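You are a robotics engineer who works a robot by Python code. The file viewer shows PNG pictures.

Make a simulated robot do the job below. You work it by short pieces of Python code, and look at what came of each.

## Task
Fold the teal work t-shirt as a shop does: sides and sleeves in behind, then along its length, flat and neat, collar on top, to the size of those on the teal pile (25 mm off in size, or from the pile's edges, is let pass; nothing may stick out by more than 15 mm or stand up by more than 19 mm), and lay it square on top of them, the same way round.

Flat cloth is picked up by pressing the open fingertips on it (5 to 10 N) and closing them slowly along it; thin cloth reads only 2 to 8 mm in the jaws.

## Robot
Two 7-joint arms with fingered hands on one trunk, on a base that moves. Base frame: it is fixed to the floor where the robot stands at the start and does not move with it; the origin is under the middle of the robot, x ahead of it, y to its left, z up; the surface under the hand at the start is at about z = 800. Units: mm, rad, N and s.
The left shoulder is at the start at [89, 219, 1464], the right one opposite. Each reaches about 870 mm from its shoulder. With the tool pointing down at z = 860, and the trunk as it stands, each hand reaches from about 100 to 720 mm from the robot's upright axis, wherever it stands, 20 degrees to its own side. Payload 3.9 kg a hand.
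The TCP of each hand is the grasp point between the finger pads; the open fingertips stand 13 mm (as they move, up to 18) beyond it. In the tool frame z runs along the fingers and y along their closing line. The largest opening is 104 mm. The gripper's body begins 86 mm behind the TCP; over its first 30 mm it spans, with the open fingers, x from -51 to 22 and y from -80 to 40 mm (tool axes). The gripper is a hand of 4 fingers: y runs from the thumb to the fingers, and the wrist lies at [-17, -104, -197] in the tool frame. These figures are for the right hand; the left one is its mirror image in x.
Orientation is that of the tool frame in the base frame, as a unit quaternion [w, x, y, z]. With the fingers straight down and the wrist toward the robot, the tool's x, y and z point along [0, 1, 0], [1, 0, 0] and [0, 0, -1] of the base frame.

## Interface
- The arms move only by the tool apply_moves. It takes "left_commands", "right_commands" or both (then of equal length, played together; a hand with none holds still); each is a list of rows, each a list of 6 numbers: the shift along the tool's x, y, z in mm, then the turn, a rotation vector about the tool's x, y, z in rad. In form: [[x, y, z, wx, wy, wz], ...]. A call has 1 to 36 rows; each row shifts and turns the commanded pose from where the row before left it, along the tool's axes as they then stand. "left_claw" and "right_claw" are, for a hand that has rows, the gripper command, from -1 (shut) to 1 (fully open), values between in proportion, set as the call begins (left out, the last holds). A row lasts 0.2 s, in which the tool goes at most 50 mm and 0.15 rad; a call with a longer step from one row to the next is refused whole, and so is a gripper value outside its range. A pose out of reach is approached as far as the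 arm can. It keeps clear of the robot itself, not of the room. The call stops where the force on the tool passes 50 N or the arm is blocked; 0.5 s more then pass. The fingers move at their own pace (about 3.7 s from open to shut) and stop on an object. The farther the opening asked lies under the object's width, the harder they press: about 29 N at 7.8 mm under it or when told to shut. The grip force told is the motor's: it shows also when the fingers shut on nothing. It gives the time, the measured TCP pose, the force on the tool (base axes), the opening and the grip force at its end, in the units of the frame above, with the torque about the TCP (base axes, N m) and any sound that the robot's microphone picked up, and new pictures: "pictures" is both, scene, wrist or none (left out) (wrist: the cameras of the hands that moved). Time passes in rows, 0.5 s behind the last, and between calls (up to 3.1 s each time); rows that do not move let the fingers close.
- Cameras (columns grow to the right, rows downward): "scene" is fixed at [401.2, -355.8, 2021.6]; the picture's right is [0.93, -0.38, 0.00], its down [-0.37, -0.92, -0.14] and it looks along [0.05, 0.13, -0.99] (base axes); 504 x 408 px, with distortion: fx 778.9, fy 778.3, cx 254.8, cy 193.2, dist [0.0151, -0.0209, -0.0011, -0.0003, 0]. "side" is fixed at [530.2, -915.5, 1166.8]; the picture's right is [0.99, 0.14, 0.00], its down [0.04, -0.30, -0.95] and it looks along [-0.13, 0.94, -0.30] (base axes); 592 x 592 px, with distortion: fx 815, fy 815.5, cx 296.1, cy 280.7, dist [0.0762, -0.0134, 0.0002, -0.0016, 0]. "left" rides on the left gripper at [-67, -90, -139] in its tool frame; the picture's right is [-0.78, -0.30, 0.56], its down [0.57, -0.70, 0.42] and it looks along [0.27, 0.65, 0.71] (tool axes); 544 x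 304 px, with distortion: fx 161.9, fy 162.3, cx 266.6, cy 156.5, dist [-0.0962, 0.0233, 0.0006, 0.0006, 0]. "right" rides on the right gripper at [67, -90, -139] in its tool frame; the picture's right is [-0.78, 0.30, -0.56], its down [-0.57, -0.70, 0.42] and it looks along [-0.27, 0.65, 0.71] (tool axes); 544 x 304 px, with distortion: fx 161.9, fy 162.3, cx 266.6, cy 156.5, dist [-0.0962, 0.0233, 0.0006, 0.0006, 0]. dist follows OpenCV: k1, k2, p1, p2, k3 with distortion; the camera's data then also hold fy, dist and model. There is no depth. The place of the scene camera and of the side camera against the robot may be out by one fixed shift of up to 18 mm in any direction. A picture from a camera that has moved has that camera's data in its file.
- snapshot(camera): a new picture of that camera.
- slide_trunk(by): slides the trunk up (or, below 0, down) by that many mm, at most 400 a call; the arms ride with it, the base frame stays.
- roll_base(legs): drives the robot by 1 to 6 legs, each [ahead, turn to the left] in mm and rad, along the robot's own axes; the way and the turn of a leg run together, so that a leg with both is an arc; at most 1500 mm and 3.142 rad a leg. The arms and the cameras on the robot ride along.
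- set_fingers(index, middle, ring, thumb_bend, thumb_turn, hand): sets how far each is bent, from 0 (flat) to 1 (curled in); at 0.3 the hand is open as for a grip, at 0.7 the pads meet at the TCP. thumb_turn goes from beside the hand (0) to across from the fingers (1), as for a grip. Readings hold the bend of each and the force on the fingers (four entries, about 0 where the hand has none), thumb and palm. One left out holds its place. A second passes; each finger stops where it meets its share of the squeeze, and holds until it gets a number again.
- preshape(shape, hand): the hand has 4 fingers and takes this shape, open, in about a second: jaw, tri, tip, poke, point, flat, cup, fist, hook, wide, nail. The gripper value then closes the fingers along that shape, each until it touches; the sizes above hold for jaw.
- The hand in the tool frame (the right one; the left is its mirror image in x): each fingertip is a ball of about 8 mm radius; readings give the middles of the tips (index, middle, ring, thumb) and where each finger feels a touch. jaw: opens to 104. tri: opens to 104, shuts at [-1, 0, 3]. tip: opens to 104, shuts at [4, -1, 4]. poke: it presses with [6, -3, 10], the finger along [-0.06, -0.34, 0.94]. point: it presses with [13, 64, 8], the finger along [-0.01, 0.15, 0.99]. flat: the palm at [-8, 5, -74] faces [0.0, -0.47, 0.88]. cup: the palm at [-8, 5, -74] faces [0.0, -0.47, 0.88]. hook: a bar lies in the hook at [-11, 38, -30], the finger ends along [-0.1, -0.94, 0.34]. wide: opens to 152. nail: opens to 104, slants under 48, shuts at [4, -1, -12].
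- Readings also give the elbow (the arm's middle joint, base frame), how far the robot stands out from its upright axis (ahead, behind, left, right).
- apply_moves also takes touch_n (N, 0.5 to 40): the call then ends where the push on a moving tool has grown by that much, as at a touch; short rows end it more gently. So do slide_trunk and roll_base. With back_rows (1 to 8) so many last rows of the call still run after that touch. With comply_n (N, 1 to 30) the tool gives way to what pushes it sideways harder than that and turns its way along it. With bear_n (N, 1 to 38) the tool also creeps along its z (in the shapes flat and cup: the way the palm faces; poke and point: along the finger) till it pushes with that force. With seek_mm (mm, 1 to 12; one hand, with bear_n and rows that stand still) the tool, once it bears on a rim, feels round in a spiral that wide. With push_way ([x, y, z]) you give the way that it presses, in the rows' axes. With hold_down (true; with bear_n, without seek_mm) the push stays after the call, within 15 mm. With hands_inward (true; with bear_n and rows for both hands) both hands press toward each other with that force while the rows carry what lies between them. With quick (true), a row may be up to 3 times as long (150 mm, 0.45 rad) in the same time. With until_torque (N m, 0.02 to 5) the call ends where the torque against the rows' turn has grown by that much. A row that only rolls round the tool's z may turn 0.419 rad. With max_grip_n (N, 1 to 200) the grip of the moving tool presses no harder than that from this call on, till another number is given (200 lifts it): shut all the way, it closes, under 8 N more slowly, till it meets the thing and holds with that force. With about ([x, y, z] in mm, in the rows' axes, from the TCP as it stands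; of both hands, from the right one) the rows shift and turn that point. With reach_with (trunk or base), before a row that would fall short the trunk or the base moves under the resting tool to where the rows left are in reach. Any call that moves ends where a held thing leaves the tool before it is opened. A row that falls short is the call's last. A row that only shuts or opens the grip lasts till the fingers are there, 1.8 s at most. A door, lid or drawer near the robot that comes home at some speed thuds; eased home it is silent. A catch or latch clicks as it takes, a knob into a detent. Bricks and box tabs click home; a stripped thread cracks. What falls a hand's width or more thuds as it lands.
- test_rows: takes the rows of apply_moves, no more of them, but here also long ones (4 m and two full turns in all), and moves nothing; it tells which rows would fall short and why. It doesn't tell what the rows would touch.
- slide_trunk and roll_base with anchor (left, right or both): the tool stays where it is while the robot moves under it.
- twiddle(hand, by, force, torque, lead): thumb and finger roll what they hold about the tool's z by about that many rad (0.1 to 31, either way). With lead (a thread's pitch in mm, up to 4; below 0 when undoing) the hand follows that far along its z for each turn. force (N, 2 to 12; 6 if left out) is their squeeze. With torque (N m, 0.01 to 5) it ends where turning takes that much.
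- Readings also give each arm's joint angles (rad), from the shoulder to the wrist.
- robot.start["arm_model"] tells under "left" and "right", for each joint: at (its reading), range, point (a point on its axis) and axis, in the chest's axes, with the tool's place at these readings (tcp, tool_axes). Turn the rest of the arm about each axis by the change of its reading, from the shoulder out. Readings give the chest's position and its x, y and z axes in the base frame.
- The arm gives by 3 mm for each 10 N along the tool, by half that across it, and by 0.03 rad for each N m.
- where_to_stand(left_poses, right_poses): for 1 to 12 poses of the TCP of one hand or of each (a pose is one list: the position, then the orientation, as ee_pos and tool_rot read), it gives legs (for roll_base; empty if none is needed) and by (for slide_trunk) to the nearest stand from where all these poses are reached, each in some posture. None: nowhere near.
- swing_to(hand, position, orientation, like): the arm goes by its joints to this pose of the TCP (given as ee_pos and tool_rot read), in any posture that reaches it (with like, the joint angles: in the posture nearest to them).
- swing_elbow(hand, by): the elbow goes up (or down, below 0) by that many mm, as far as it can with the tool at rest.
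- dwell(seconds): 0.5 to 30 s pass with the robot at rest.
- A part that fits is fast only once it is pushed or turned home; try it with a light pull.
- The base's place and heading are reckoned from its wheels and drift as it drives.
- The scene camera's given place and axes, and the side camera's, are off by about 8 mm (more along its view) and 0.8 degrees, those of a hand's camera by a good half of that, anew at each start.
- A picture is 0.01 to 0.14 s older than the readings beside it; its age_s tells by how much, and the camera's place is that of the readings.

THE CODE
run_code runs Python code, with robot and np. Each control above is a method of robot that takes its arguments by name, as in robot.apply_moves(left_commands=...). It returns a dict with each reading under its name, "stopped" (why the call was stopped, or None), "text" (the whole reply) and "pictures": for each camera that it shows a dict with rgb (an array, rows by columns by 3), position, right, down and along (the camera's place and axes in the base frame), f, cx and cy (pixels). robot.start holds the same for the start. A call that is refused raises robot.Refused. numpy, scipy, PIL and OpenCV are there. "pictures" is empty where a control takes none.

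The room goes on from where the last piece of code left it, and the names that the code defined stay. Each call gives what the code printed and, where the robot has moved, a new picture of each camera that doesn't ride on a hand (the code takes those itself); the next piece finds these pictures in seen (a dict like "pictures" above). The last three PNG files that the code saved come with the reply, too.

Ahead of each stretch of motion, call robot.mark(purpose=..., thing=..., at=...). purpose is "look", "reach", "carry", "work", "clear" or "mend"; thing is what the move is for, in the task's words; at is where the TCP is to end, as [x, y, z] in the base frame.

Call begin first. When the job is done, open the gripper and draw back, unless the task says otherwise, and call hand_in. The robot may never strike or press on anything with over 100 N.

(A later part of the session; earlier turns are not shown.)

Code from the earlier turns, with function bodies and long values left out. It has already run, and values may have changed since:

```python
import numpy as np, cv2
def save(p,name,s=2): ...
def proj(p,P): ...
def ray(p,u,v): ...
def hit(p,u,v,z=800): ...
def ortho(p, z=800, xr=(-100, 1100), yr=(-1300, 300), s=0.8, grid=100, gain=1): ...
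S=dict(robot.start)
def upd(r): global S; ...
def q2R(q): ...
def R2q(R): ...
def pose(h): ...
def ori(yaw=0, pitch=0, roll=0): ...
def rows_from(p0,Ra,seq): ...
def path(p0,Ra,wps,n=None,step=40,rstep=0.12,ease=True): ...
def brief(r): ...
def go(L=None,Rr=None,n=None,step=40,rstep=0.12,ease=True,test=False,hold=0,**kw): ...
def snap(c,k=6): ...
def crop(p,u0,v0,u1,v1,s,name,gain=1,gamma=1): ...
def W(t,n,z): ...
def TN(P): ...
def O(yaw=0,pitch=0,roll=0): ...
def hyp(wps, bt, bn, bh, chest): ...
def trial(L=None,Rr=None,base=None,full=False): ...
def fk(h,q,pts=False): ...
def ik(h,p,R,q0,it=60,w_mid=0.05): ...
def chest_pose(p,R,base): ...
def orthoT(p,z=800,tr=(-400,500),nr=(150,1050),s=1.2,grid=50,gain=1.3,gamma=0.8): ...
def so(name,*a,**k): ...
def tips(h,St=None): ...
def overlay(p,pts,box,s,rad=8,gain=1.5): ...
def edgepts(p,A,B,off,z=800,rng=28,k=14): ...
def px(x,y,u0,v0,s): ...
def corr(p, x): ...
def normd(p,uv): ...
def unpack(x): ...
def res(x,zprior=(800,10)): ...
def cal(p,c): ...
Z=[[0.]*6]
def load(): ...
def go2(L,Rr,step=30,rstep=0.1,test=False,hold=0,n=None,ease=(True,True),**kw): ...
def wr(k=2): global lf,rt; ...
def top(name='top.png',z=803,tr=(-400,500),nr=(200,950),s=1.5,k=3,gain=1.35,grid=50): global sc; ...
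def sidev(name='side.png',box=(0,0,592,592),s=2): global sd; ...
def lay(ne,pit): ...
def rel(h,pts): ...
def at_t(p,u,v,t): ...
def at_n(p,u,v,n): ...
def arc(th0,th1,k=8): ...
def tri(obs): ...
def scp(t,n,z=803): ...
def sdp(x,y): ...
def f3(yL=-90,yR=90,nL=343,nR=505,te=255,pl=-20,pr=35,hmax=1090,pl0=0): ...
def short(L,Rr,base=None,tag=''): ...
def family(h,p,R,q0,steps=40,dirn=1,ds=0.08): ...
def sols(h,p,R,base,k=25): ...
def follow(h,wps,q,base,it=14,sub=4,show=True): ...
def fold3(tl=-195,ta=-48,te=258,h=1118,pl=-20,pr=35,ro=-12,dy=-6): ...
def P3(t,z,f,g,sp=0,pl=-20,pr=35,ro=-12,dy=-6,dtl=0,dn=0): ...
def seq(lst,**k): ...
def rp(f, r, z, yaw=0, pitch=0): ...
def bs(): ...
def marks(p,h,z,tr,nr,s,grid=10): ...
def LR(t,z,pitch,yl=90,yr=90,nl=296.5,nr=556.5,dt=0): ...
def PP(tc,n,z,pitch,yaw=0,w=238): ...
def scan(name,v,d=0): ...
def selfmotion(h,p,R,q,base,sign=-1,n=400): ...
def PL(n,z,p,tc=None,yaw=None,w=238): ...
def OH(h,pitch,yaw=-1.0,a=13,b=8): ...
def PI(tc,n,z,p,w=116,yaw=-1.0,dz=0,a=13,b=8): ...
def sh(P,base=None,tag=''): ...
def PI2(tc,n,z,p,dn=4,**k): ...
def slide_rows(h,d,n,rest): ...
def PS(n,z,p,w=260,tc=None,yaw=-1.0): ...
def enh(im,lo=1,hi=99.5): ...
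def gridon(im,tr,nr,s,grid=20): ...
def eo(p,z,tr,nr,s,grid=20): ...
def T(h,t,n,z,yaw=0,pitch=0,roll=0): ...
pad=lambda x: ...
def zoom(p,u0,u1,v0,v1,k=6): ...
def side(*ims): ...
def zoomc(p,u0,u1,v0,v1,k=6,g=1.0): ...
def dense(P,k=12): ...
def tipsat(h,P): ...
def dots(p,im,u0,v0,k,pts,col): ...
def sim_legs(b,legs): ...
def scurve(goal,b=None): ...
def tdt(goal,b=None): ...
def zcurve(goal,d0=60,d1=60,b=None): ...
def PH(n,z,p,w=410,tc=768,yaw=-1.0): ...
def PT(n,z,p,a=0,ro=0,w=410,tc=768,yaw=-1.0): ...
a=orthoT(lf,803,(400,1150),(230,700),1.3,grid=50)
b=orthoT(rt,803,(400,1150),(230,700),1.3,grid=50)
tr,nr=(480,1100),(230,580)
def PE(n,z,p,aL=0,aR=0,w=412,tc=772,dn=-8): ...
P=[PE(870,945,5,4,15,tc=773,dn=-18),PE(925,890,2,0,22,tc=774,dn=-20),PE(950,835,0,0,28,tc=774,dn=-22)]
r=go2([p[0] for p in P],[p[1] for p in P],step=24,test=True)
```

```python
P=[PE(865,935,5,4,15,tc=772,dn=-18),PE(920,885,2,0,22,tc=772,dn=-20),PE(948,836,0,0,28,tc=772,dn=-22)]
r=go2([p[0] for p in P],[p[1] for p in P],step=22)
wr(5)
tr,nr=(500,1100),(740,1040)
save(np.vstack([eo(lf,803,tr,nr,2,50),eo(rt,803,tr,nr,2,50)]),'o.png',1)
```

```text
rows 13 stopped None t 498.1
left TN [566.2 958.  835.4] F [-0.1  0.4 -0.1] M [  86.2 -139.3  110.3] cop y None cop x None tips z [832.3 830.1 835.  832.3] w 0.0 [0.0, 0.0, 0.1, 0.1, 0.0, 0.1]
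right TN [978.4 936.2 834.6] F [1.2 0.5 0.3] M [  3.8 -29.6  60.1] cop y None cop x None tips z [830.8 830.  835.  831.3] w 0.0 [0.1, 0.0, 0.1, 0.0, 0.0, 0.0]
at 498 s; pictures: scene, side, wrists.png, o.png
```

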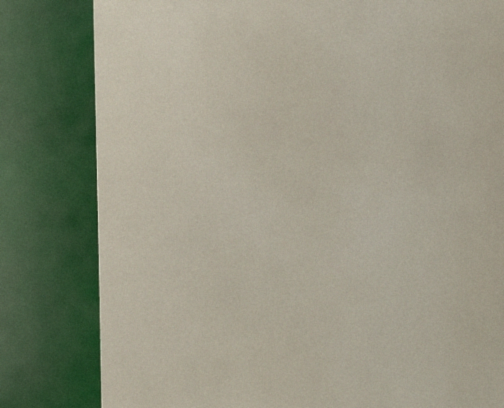

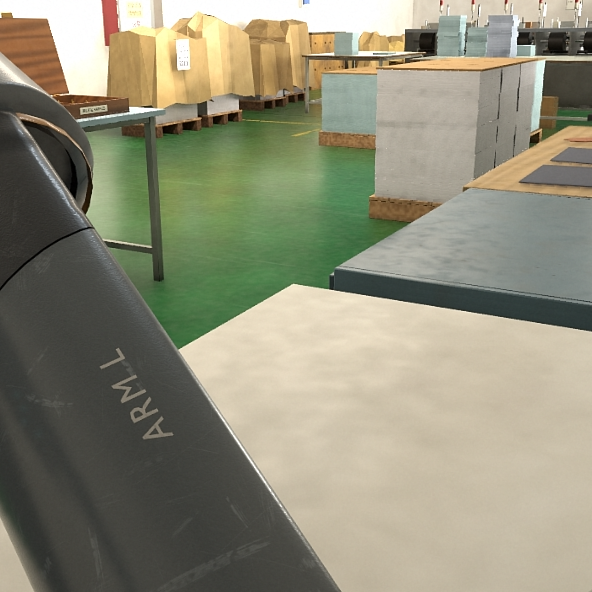

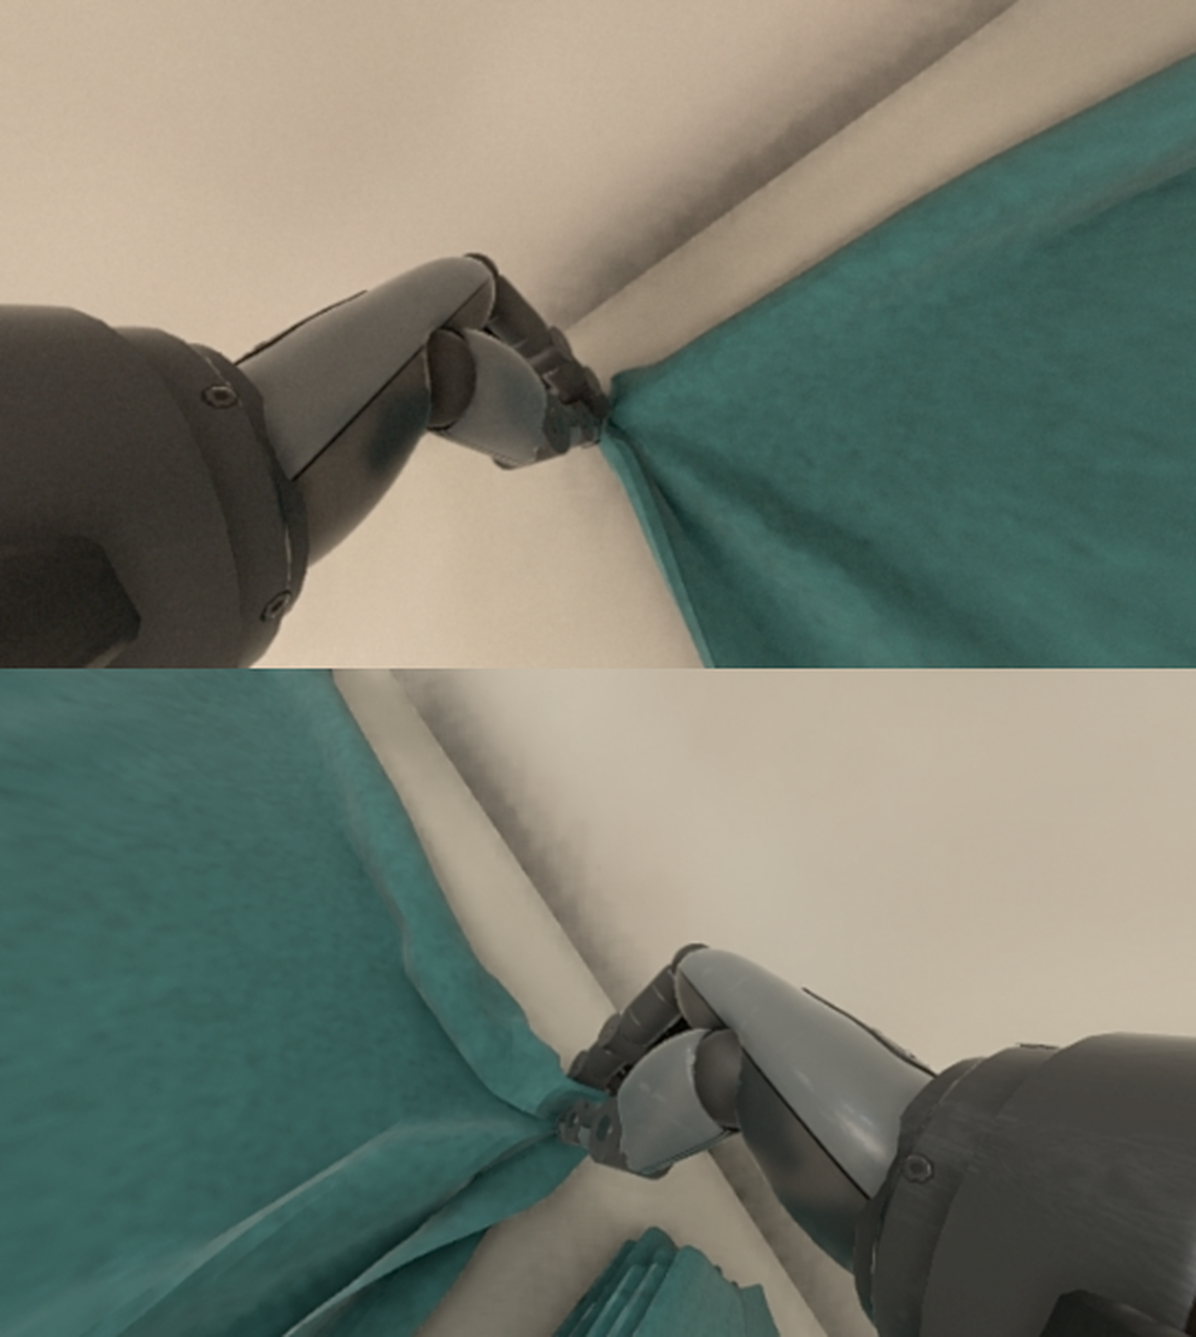

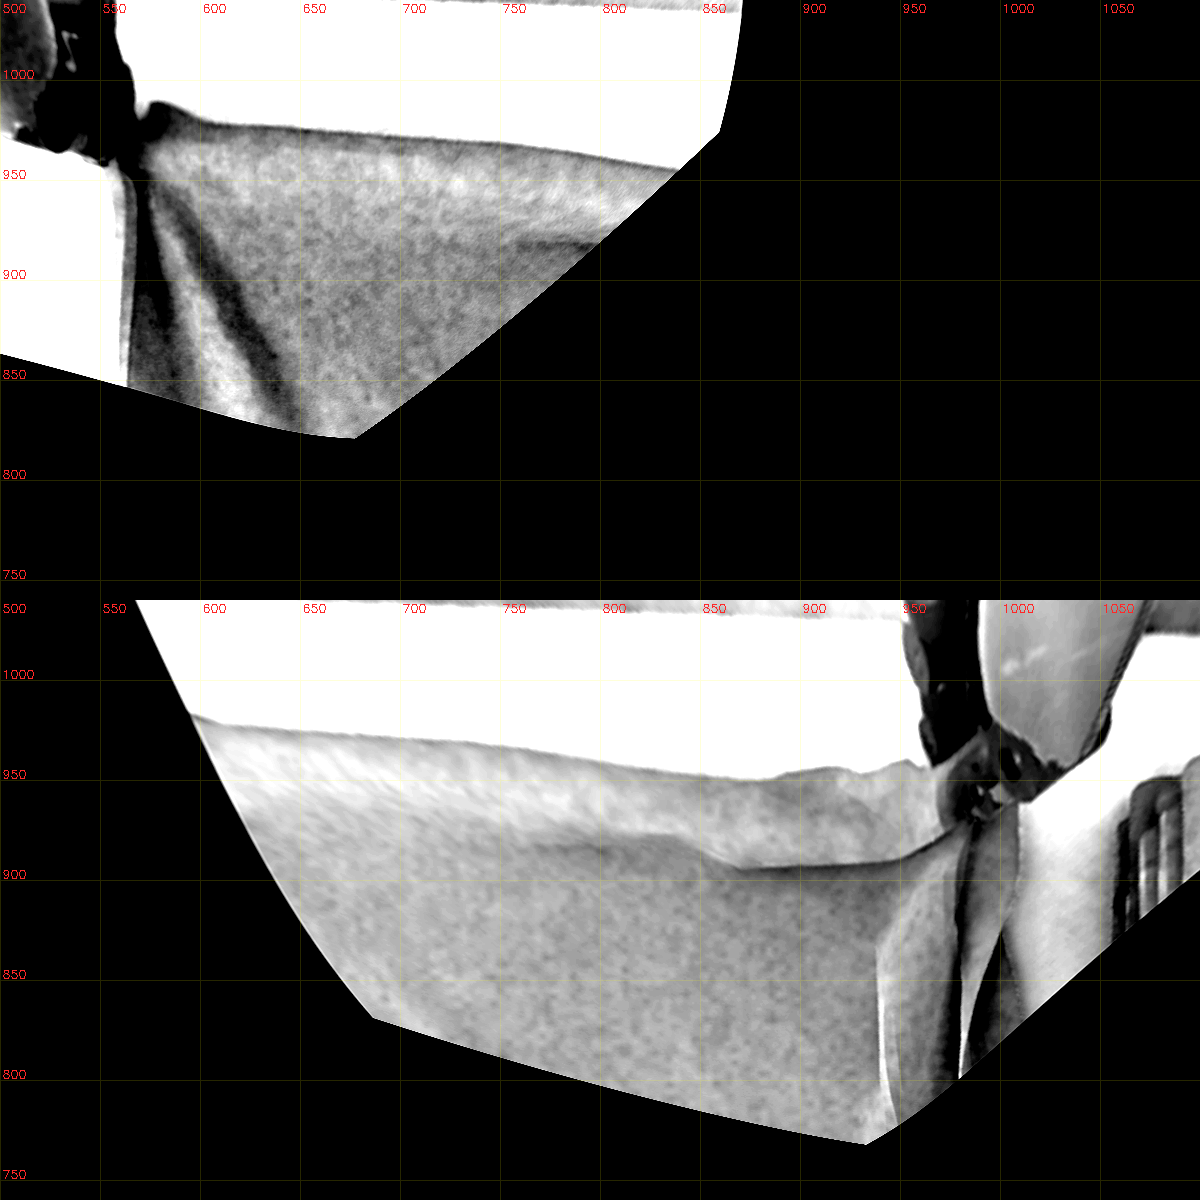

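```python
L=[T('left',606,958,870,-1,0),T('left',668,956,899,-1,0),T('left',724,957,868,-1,0),T('left',761,958,829,-1,0)]
robot.mark(purpose='mend',thing="teal work t-shirt: fold its left side in at the hem",at=list(map(float,L[-1][0])))
r=go(L=L,step=20,test=True)
if 'every row' in r['text']: r=go(L=L,step=20)
wr(5)
tr,nr=(550,1050),(740,1040)
save(np.vstack([eo(lf,805,tr,nr,2,50),eo(rt,805,tr,nr,2,50)]),'o.png',1)
```

```text
14 left hand would fall short: row 13, 14 (row 13: the arm is stretched; short by 13.0 mm and 0.0 rad; the last pose is in reach with the trunk moved by -150.0 mm; with reach_with the robot looks for a place from which the rows are in reach)
left fingertips at the last pose, as now bent (base frame): [[649.0, -1045.0, 825.0], [659.0, -1029.0, 823.0], [661.0, -1011.0, 828.0], [646.0, -1032.0, 825.0]]
at 498 s; pictures: scene, side, wrists.png, o.png
```

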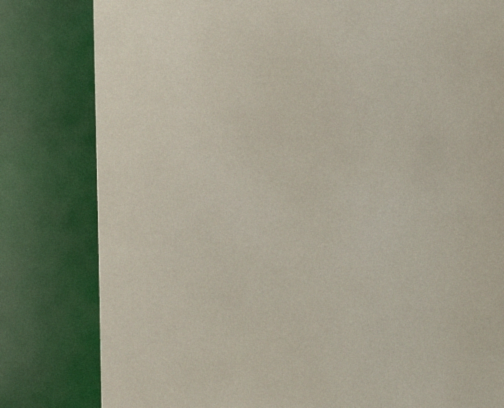

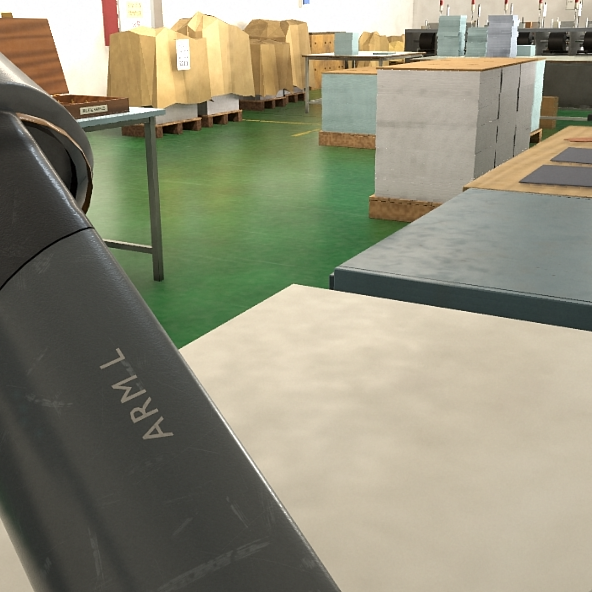

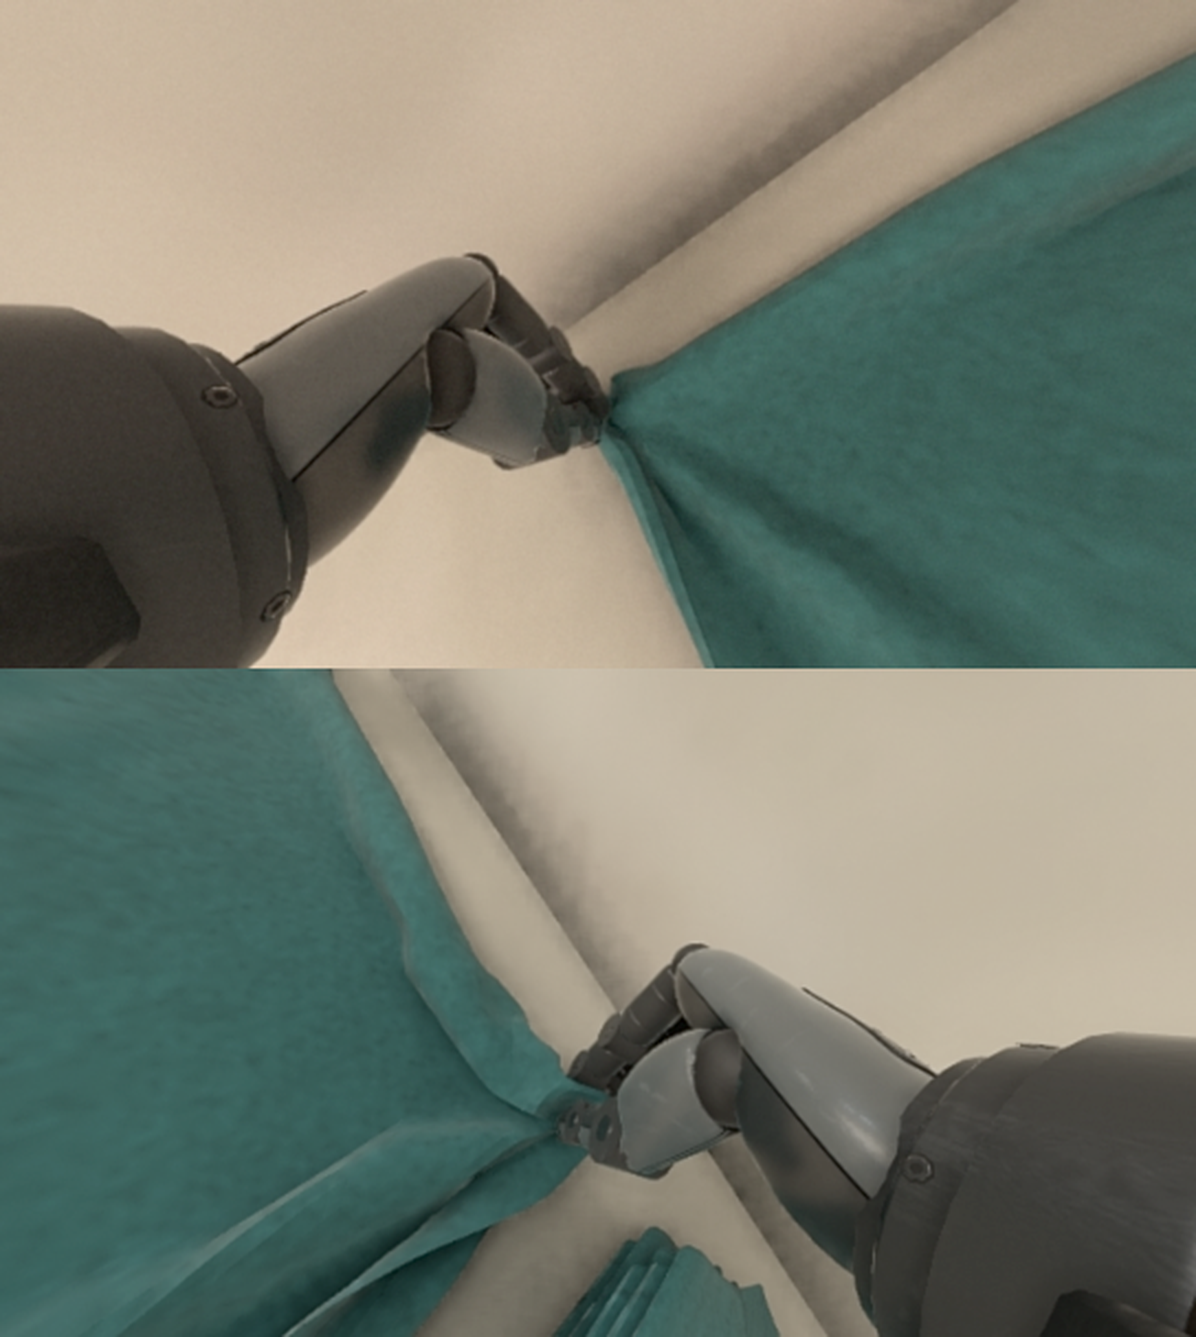

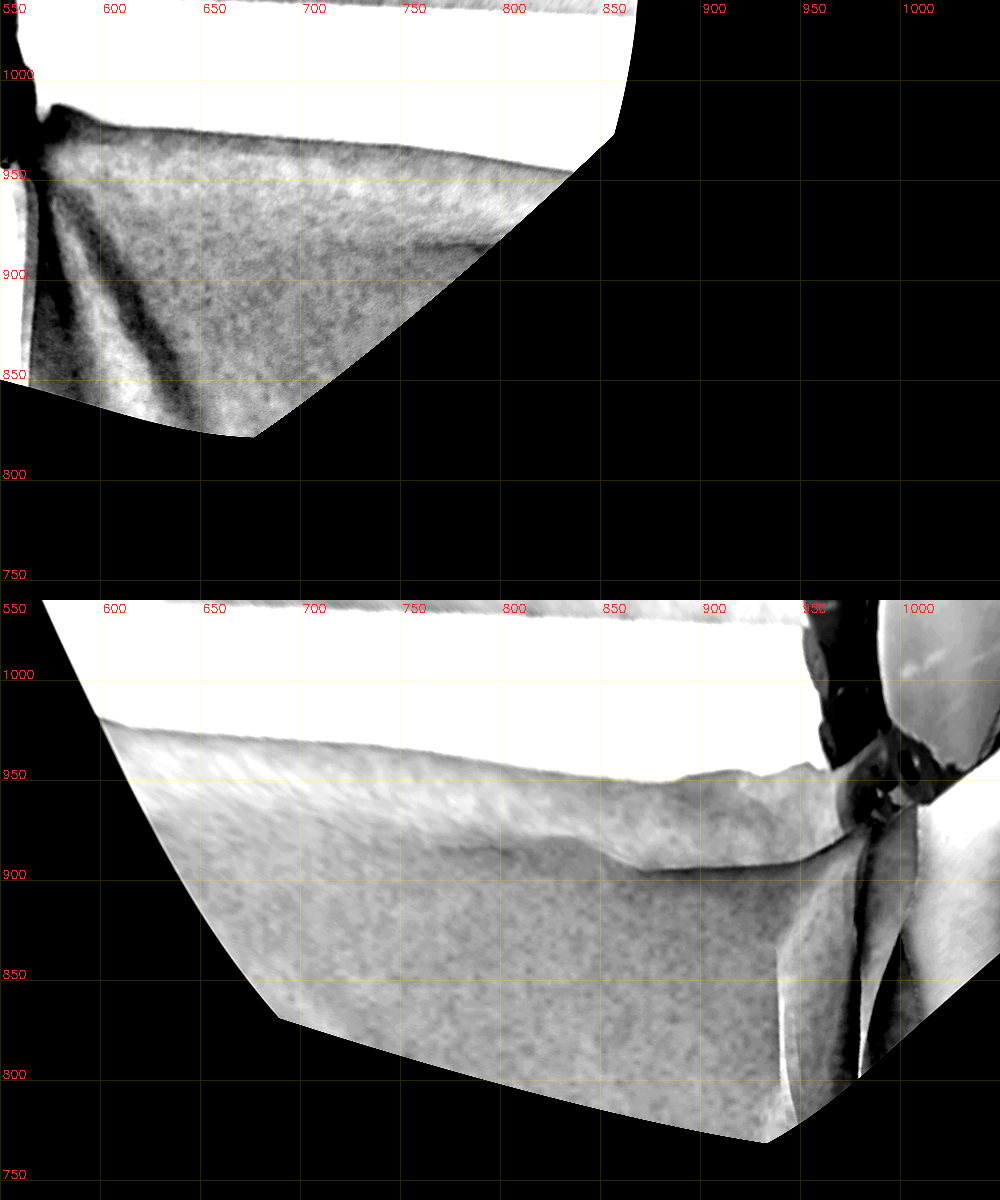

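```python
r=upd(robot.slide_trunk(by=-105,anchor='both'));print(r['stopped']);bs();load()
L=[T('left',606,956,870,-1,0),T('left',668,952,899,-1,0),T('left',724,951,868,-1,0),T('left',761,950,829,-1,0)]
r=go(L=L,step=20,test=True)
if 'every row' in r['text']: r=go(L=L,step=20)
wr(5)
tr,nr=(550,1050),(740,1040)
save(np.vstack([eo(lf,805,tr,nr,2,50),eo(rt,805,tr,nr,2,50)]),'o.png',1)
```

```text
None
base t,n [788.  230.7] heading -1.4 chest 1250.1
left TN [566.  959.1 835.9] F [-0.4  0.5 -0. ] M [  89.7 -130.2  100. ] cop y None cop x None tips z [832.8 830.6 835.6 832.8] w 0.0 [0.0, 0.1, 0.0, 0.0, 0.0, 0.1]
right TN [978.5 936.8 835.8] F [1.5 0.7 0.6] M [  6.5 -49.3  80.1] cop y None cop x None tips z [832.  831.2 836.2 832.5] w 0.0 [0.0, 0.0, 0.0, 0.0, 0.1, 0.0]
14 every row is in reach
left fingertips at the last pose, as now bent (base frame): [[640.0, -1042.0, 825.0], [650.0, -1026.0, 823.0], [653.0, -1008.0, 828.0], [637.0, -1029.0, 825.0]]
stopped: None
left pos [  641.2 -1034.3   827.9] F [0.8, 0.7, 1.0] w 0.0 gf 29.2
right pos [  556.2 -1235.4   835.4] F [0.1, 0.7, -0.6] w 0.0 gf 28.8
base [-45.6, -819.8, -0.364] chest [-44.3, -817.8, 1250.2] t 504.6
at 505 s; pictures: scene, side, wrists.png, o.png
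```

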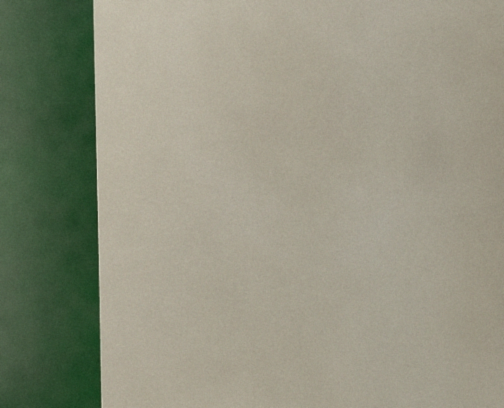

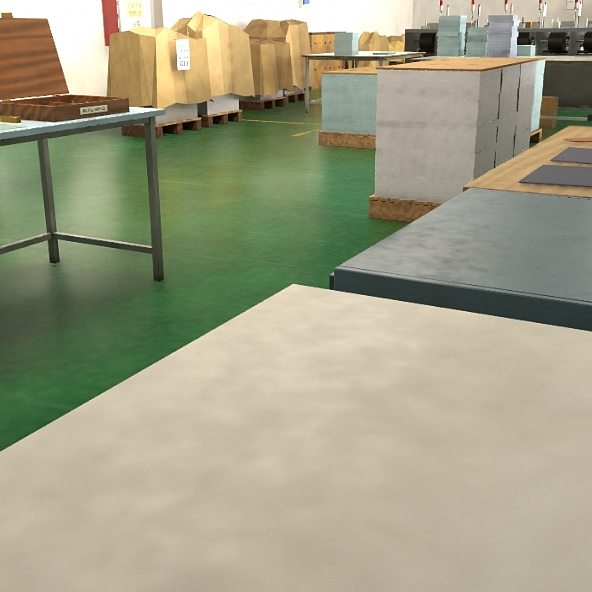

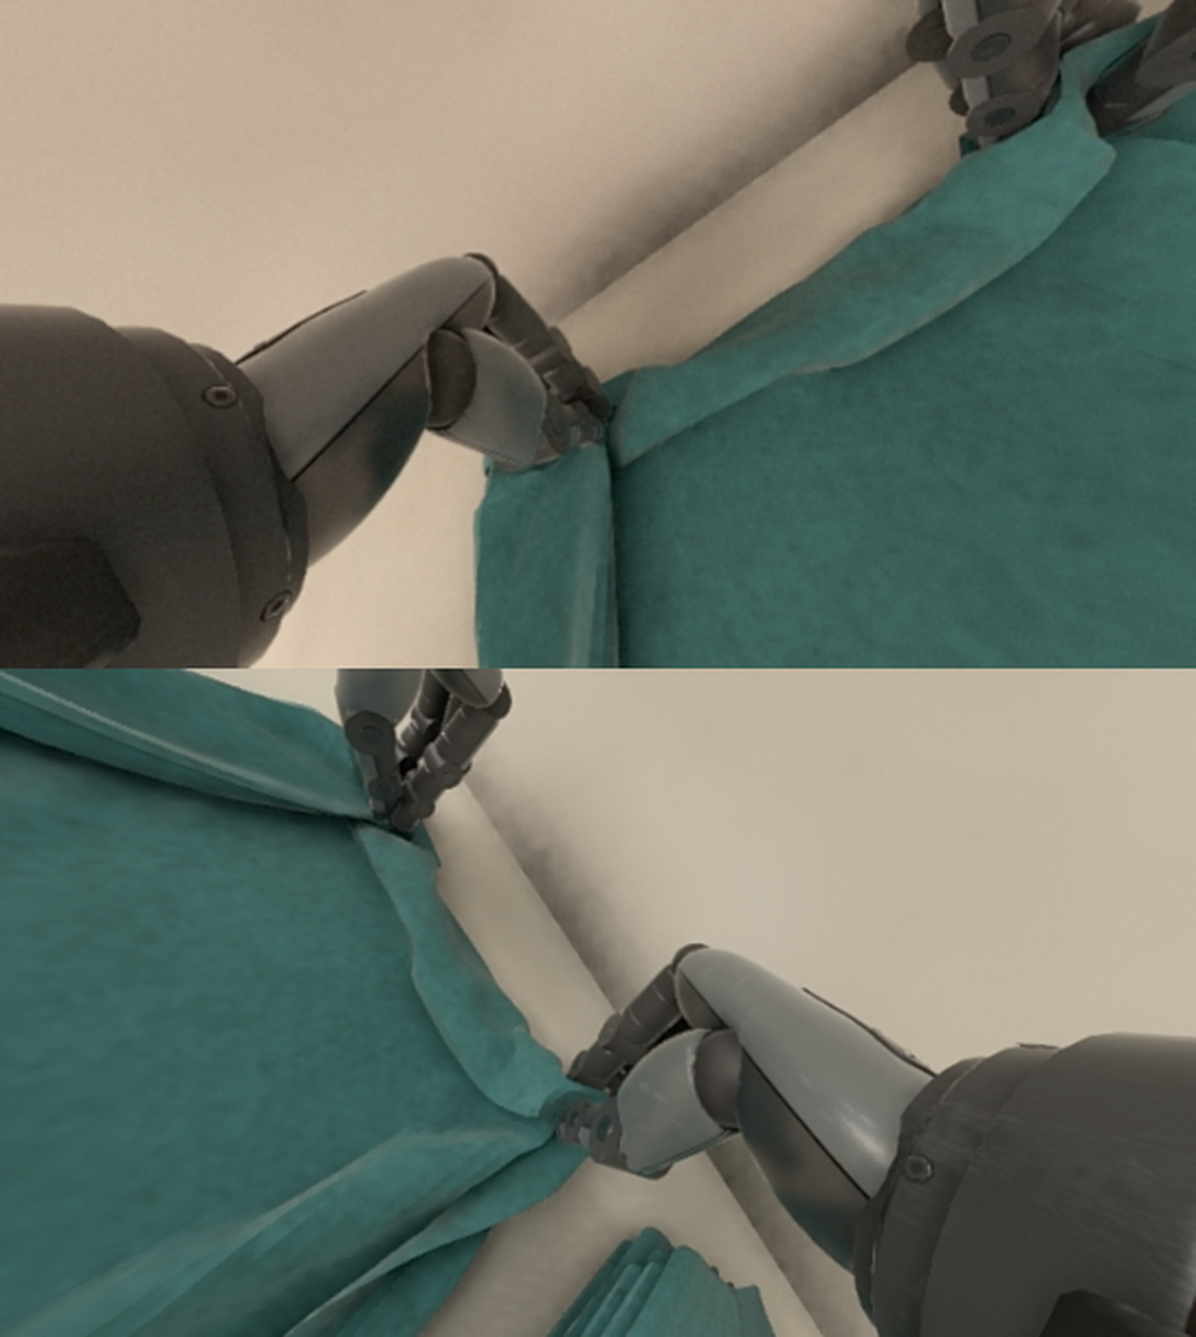

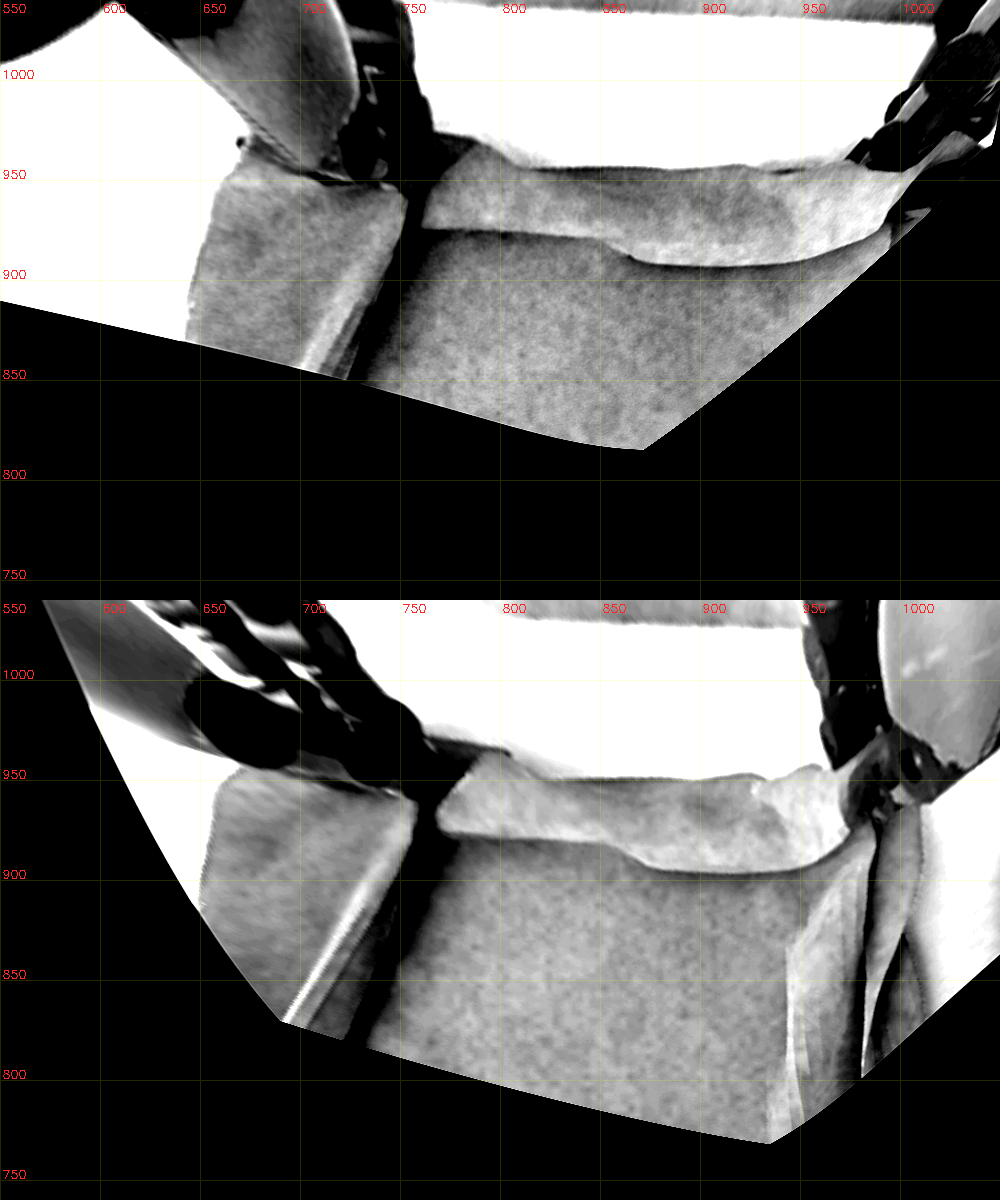

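```python
r=upd(robot.apply_moves(left_commands=Z*4,left_claw=-0.45));print(r['stopped'])
L=[T('left',761,952,862,-1,0),T('left',725,900,935,-8,-5),T('left',670,835,975,-15,-12)]
robot.mark(purpose='mend',thing="teal work t-shirt: let go of the left hem corner",at=list(map(float,L[-1][0])))
r=go(L=L,step=30,test=True)
if 'every row' in r['text']: r=go(L=L,step=30)
wr(6)
tr,nr=(500,1100),(560,1040)
save(eo(lf,805,tr,nr,2,50),'o.png',1)
```

```text
None
10 every row is in reach
left fingertips at the last pose, as now bent (base frame): [[576.0, -929.0, 967.0], [588.0, -913.0, 967.0], [600.0, -897.0, 971.0], [545.0, -897.0, 978.0]]
stopped: None
left pos [ 564.4 -910.4  975.4] F [0.8, 0.2, 0.1] w 28.0 gf 0.1
right pos [  556.3 -1235.5   835.3] F [0.1, 0.7, -0.3] w 0.0 gf 29.2
base [-45.6, -819.8, -0.364] chest [-43.8, -817.9, 1248.1] t 508.9
at 509 s; pictures: scene, side, wrists.png, o.png
```

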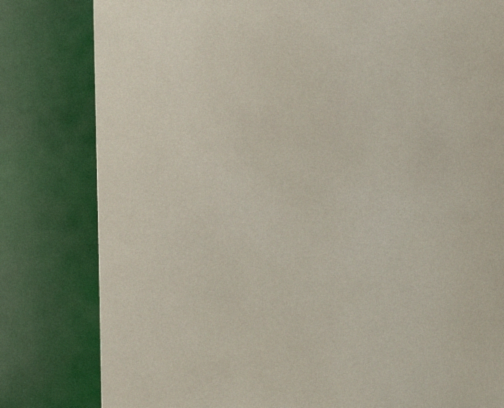

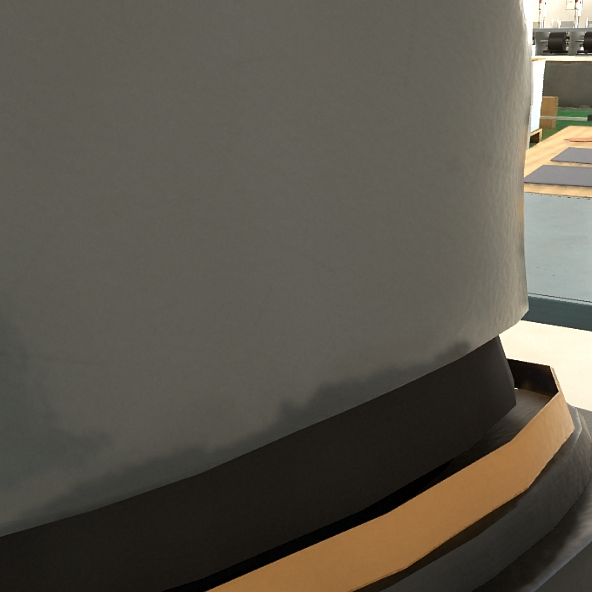

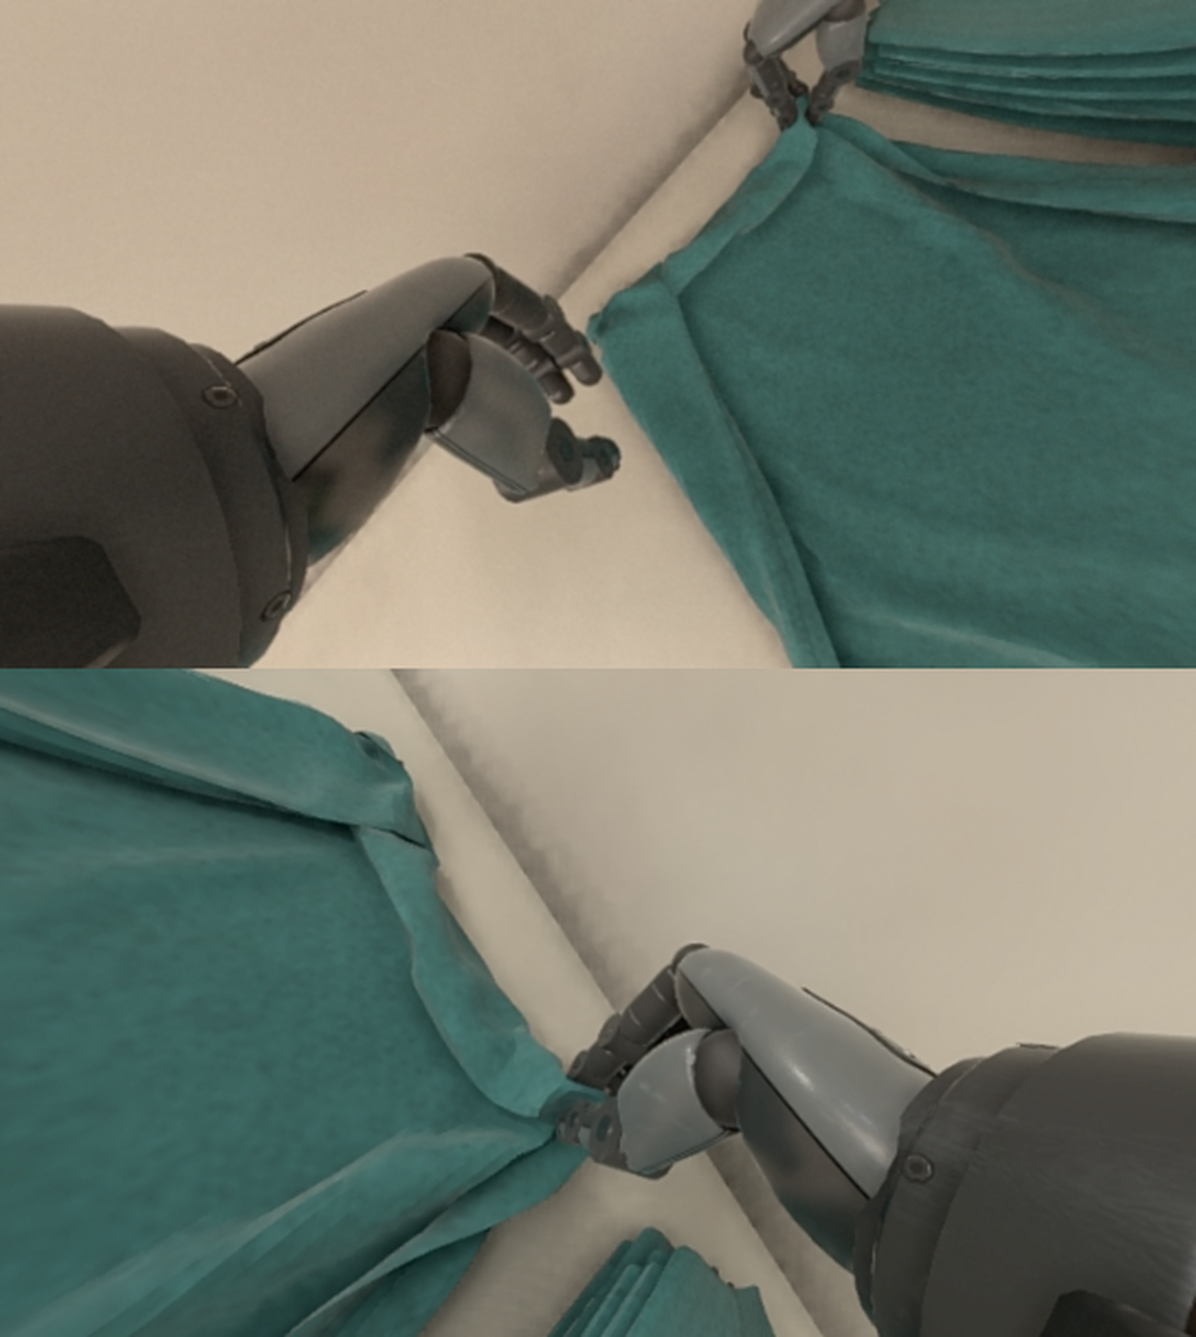

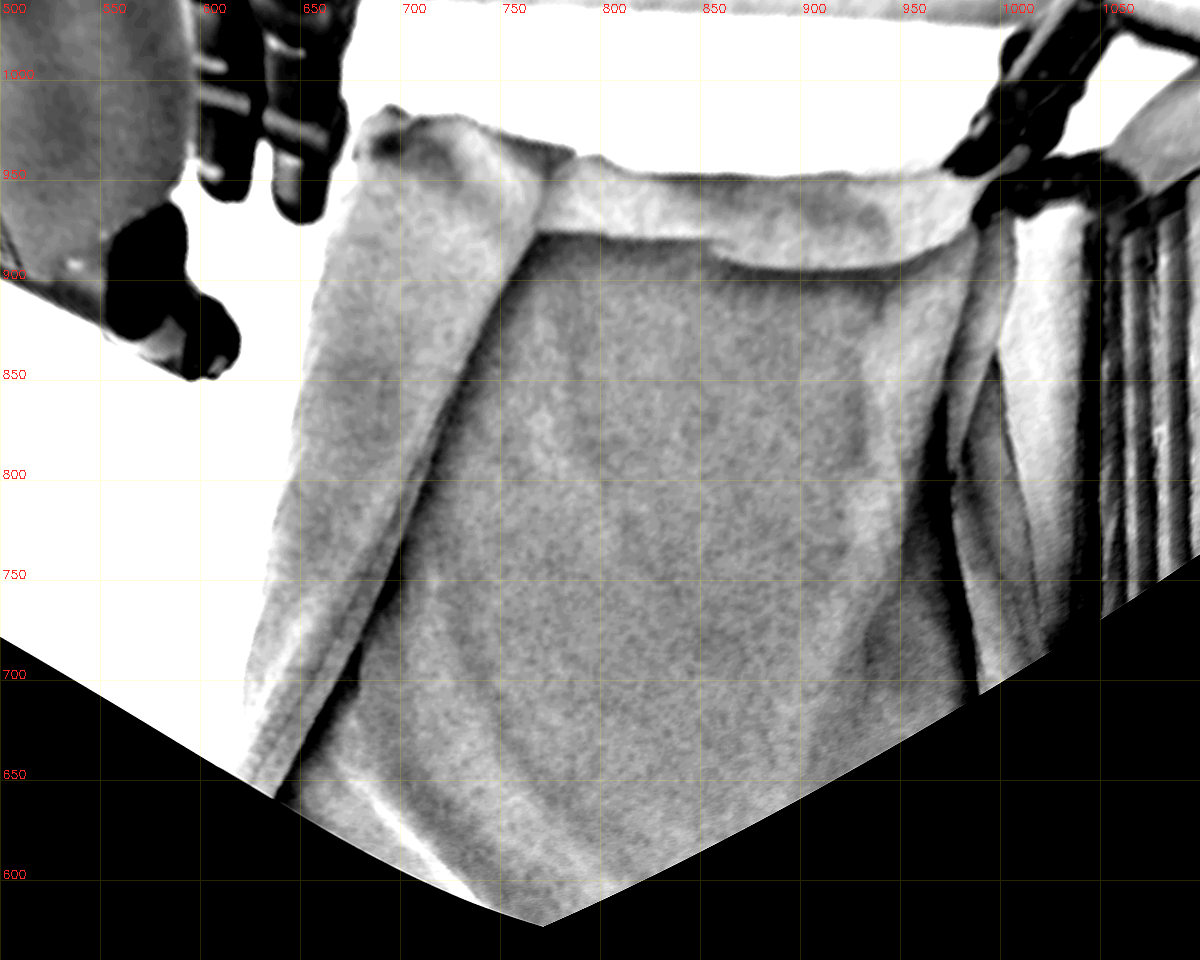

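```python
L=[T('left',690,905,900,-8,-4),T('left',706,942,832,-5,0)]
Rr=[T('right',955,940,838,24,0),T('right',932,942,836,20,0)]
robot.mark(purpose='mend',thing="teal work t-shirt: draw the hem away from the pile and smooth its right corner",at=list(map(float,W(656,942,815))))
r=go2(L,Rr,step=25,test=True)
if 'every row' in r['text']:
    r=go2(L,Rr,step=25,left_claw=-1)
    r=upd(robot.apply_moves(left_commands=Z*6,bear_n=7));print(r['stopped']);load()
    r=upd(robot.apply_moves(left_commands=slide_rows('left',W(-52,2,0),8,1),bear_n=7,hold_down=True));print(r['stopped']);load()
    r=upd(robot.apply_moves(right_commands=Z*1+slide_rows('right',W(32,22,-4),8,0),max_grip_n=1.5,right_claw=-1));print(r['stopped']);load()
wr(4)
tr,nr=(600,1080),(760,1040)
save(eo(rt,805,tr,nr,2.5,20),'o.png',1)
```

```text
10 every row is in reach
rows 10 stopped None t 511.5
left TN [705.8 942.  831.8] F [ 0.7  0.6 -0.2] M [  62.1 -105.    60.2] cop y None cop x None tips z [827.9 829.1 831.6 831.9] w 0.0 [0.0, 0.1, 0.1, 0.1, 0.1, 0.0]
right TN [931.5 941.7 835.6] F [ 0.3 -0.1  0.3] M [  0.3 -60.   30. ] cop y None cop x None tips z [831.8 831.  835.9 832.6] w 0.0 [0.0, 0.0, 0.1, 0.0, 0.0, 0.0]
None
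left TN [706.4 942.2 817.7] F [ 1.1  0.5 -3.4] M [ 39.  -83.6  39.8] cop y -11.5 cop x -24.6 tips z [813.8 815.  817.5 817.3] w 0.0 [0.0, 0.1, 0.0, 0.0, 0.0, 0.0]
right TN [931.6 941.4 836. ] F [0.3 0.  0.2] M [ 20.4 -59.9  20.1] cop y None cop x None tips z [832.2 831.4 836.3 833. ] w 0.0 [0.0, 0.0, 0.1, 0.0, 0.1, 0.0]
None
left TN [656.4 944.1 816.9] F [-1.6  0.7 -6.9] M [  22.2 -120.3   49.3] cop y -3.2 cop x -17.5 tips z [813.  814.2 816.6 816.5] w 0.0 [0.0, 0.1, 0.0, 0.0, 0.0, 0.1]
right TN [931.6 941.  836.3] F [0.5 0.2 0.2] M [ 10.3 -59.9  30. ] cop y None cop x None tips z [832.5 831.7 836.6 833.3] w 0.0 [0.0, 0.1, 0.0, 0.0, 0.0, 0.1]
None
left TN [656.2 944.  816.8] F [-1.6  0.3 -7. ] M [   9.1 -125.1   49.6] cop y -1.3 cop x -17.9 tips z [812.9 814.1 816.5 816.4] w 0.0 [0.0, 0.0, 0.0, 0.0, 0.0, 0.0]
right TN [962.8 962.9 831.5] F [1.5 0.6 0.5] M [ 20.3 -49.9  30.1] cop y None cop x None tips z [827.7 827.4 831.8 827.2] w 0.0 [0.1, 0.0, 0.0, 0.1, 0.0, 0.1]
at 518 s; pictures: scene, side, wrists.png, o.png
```

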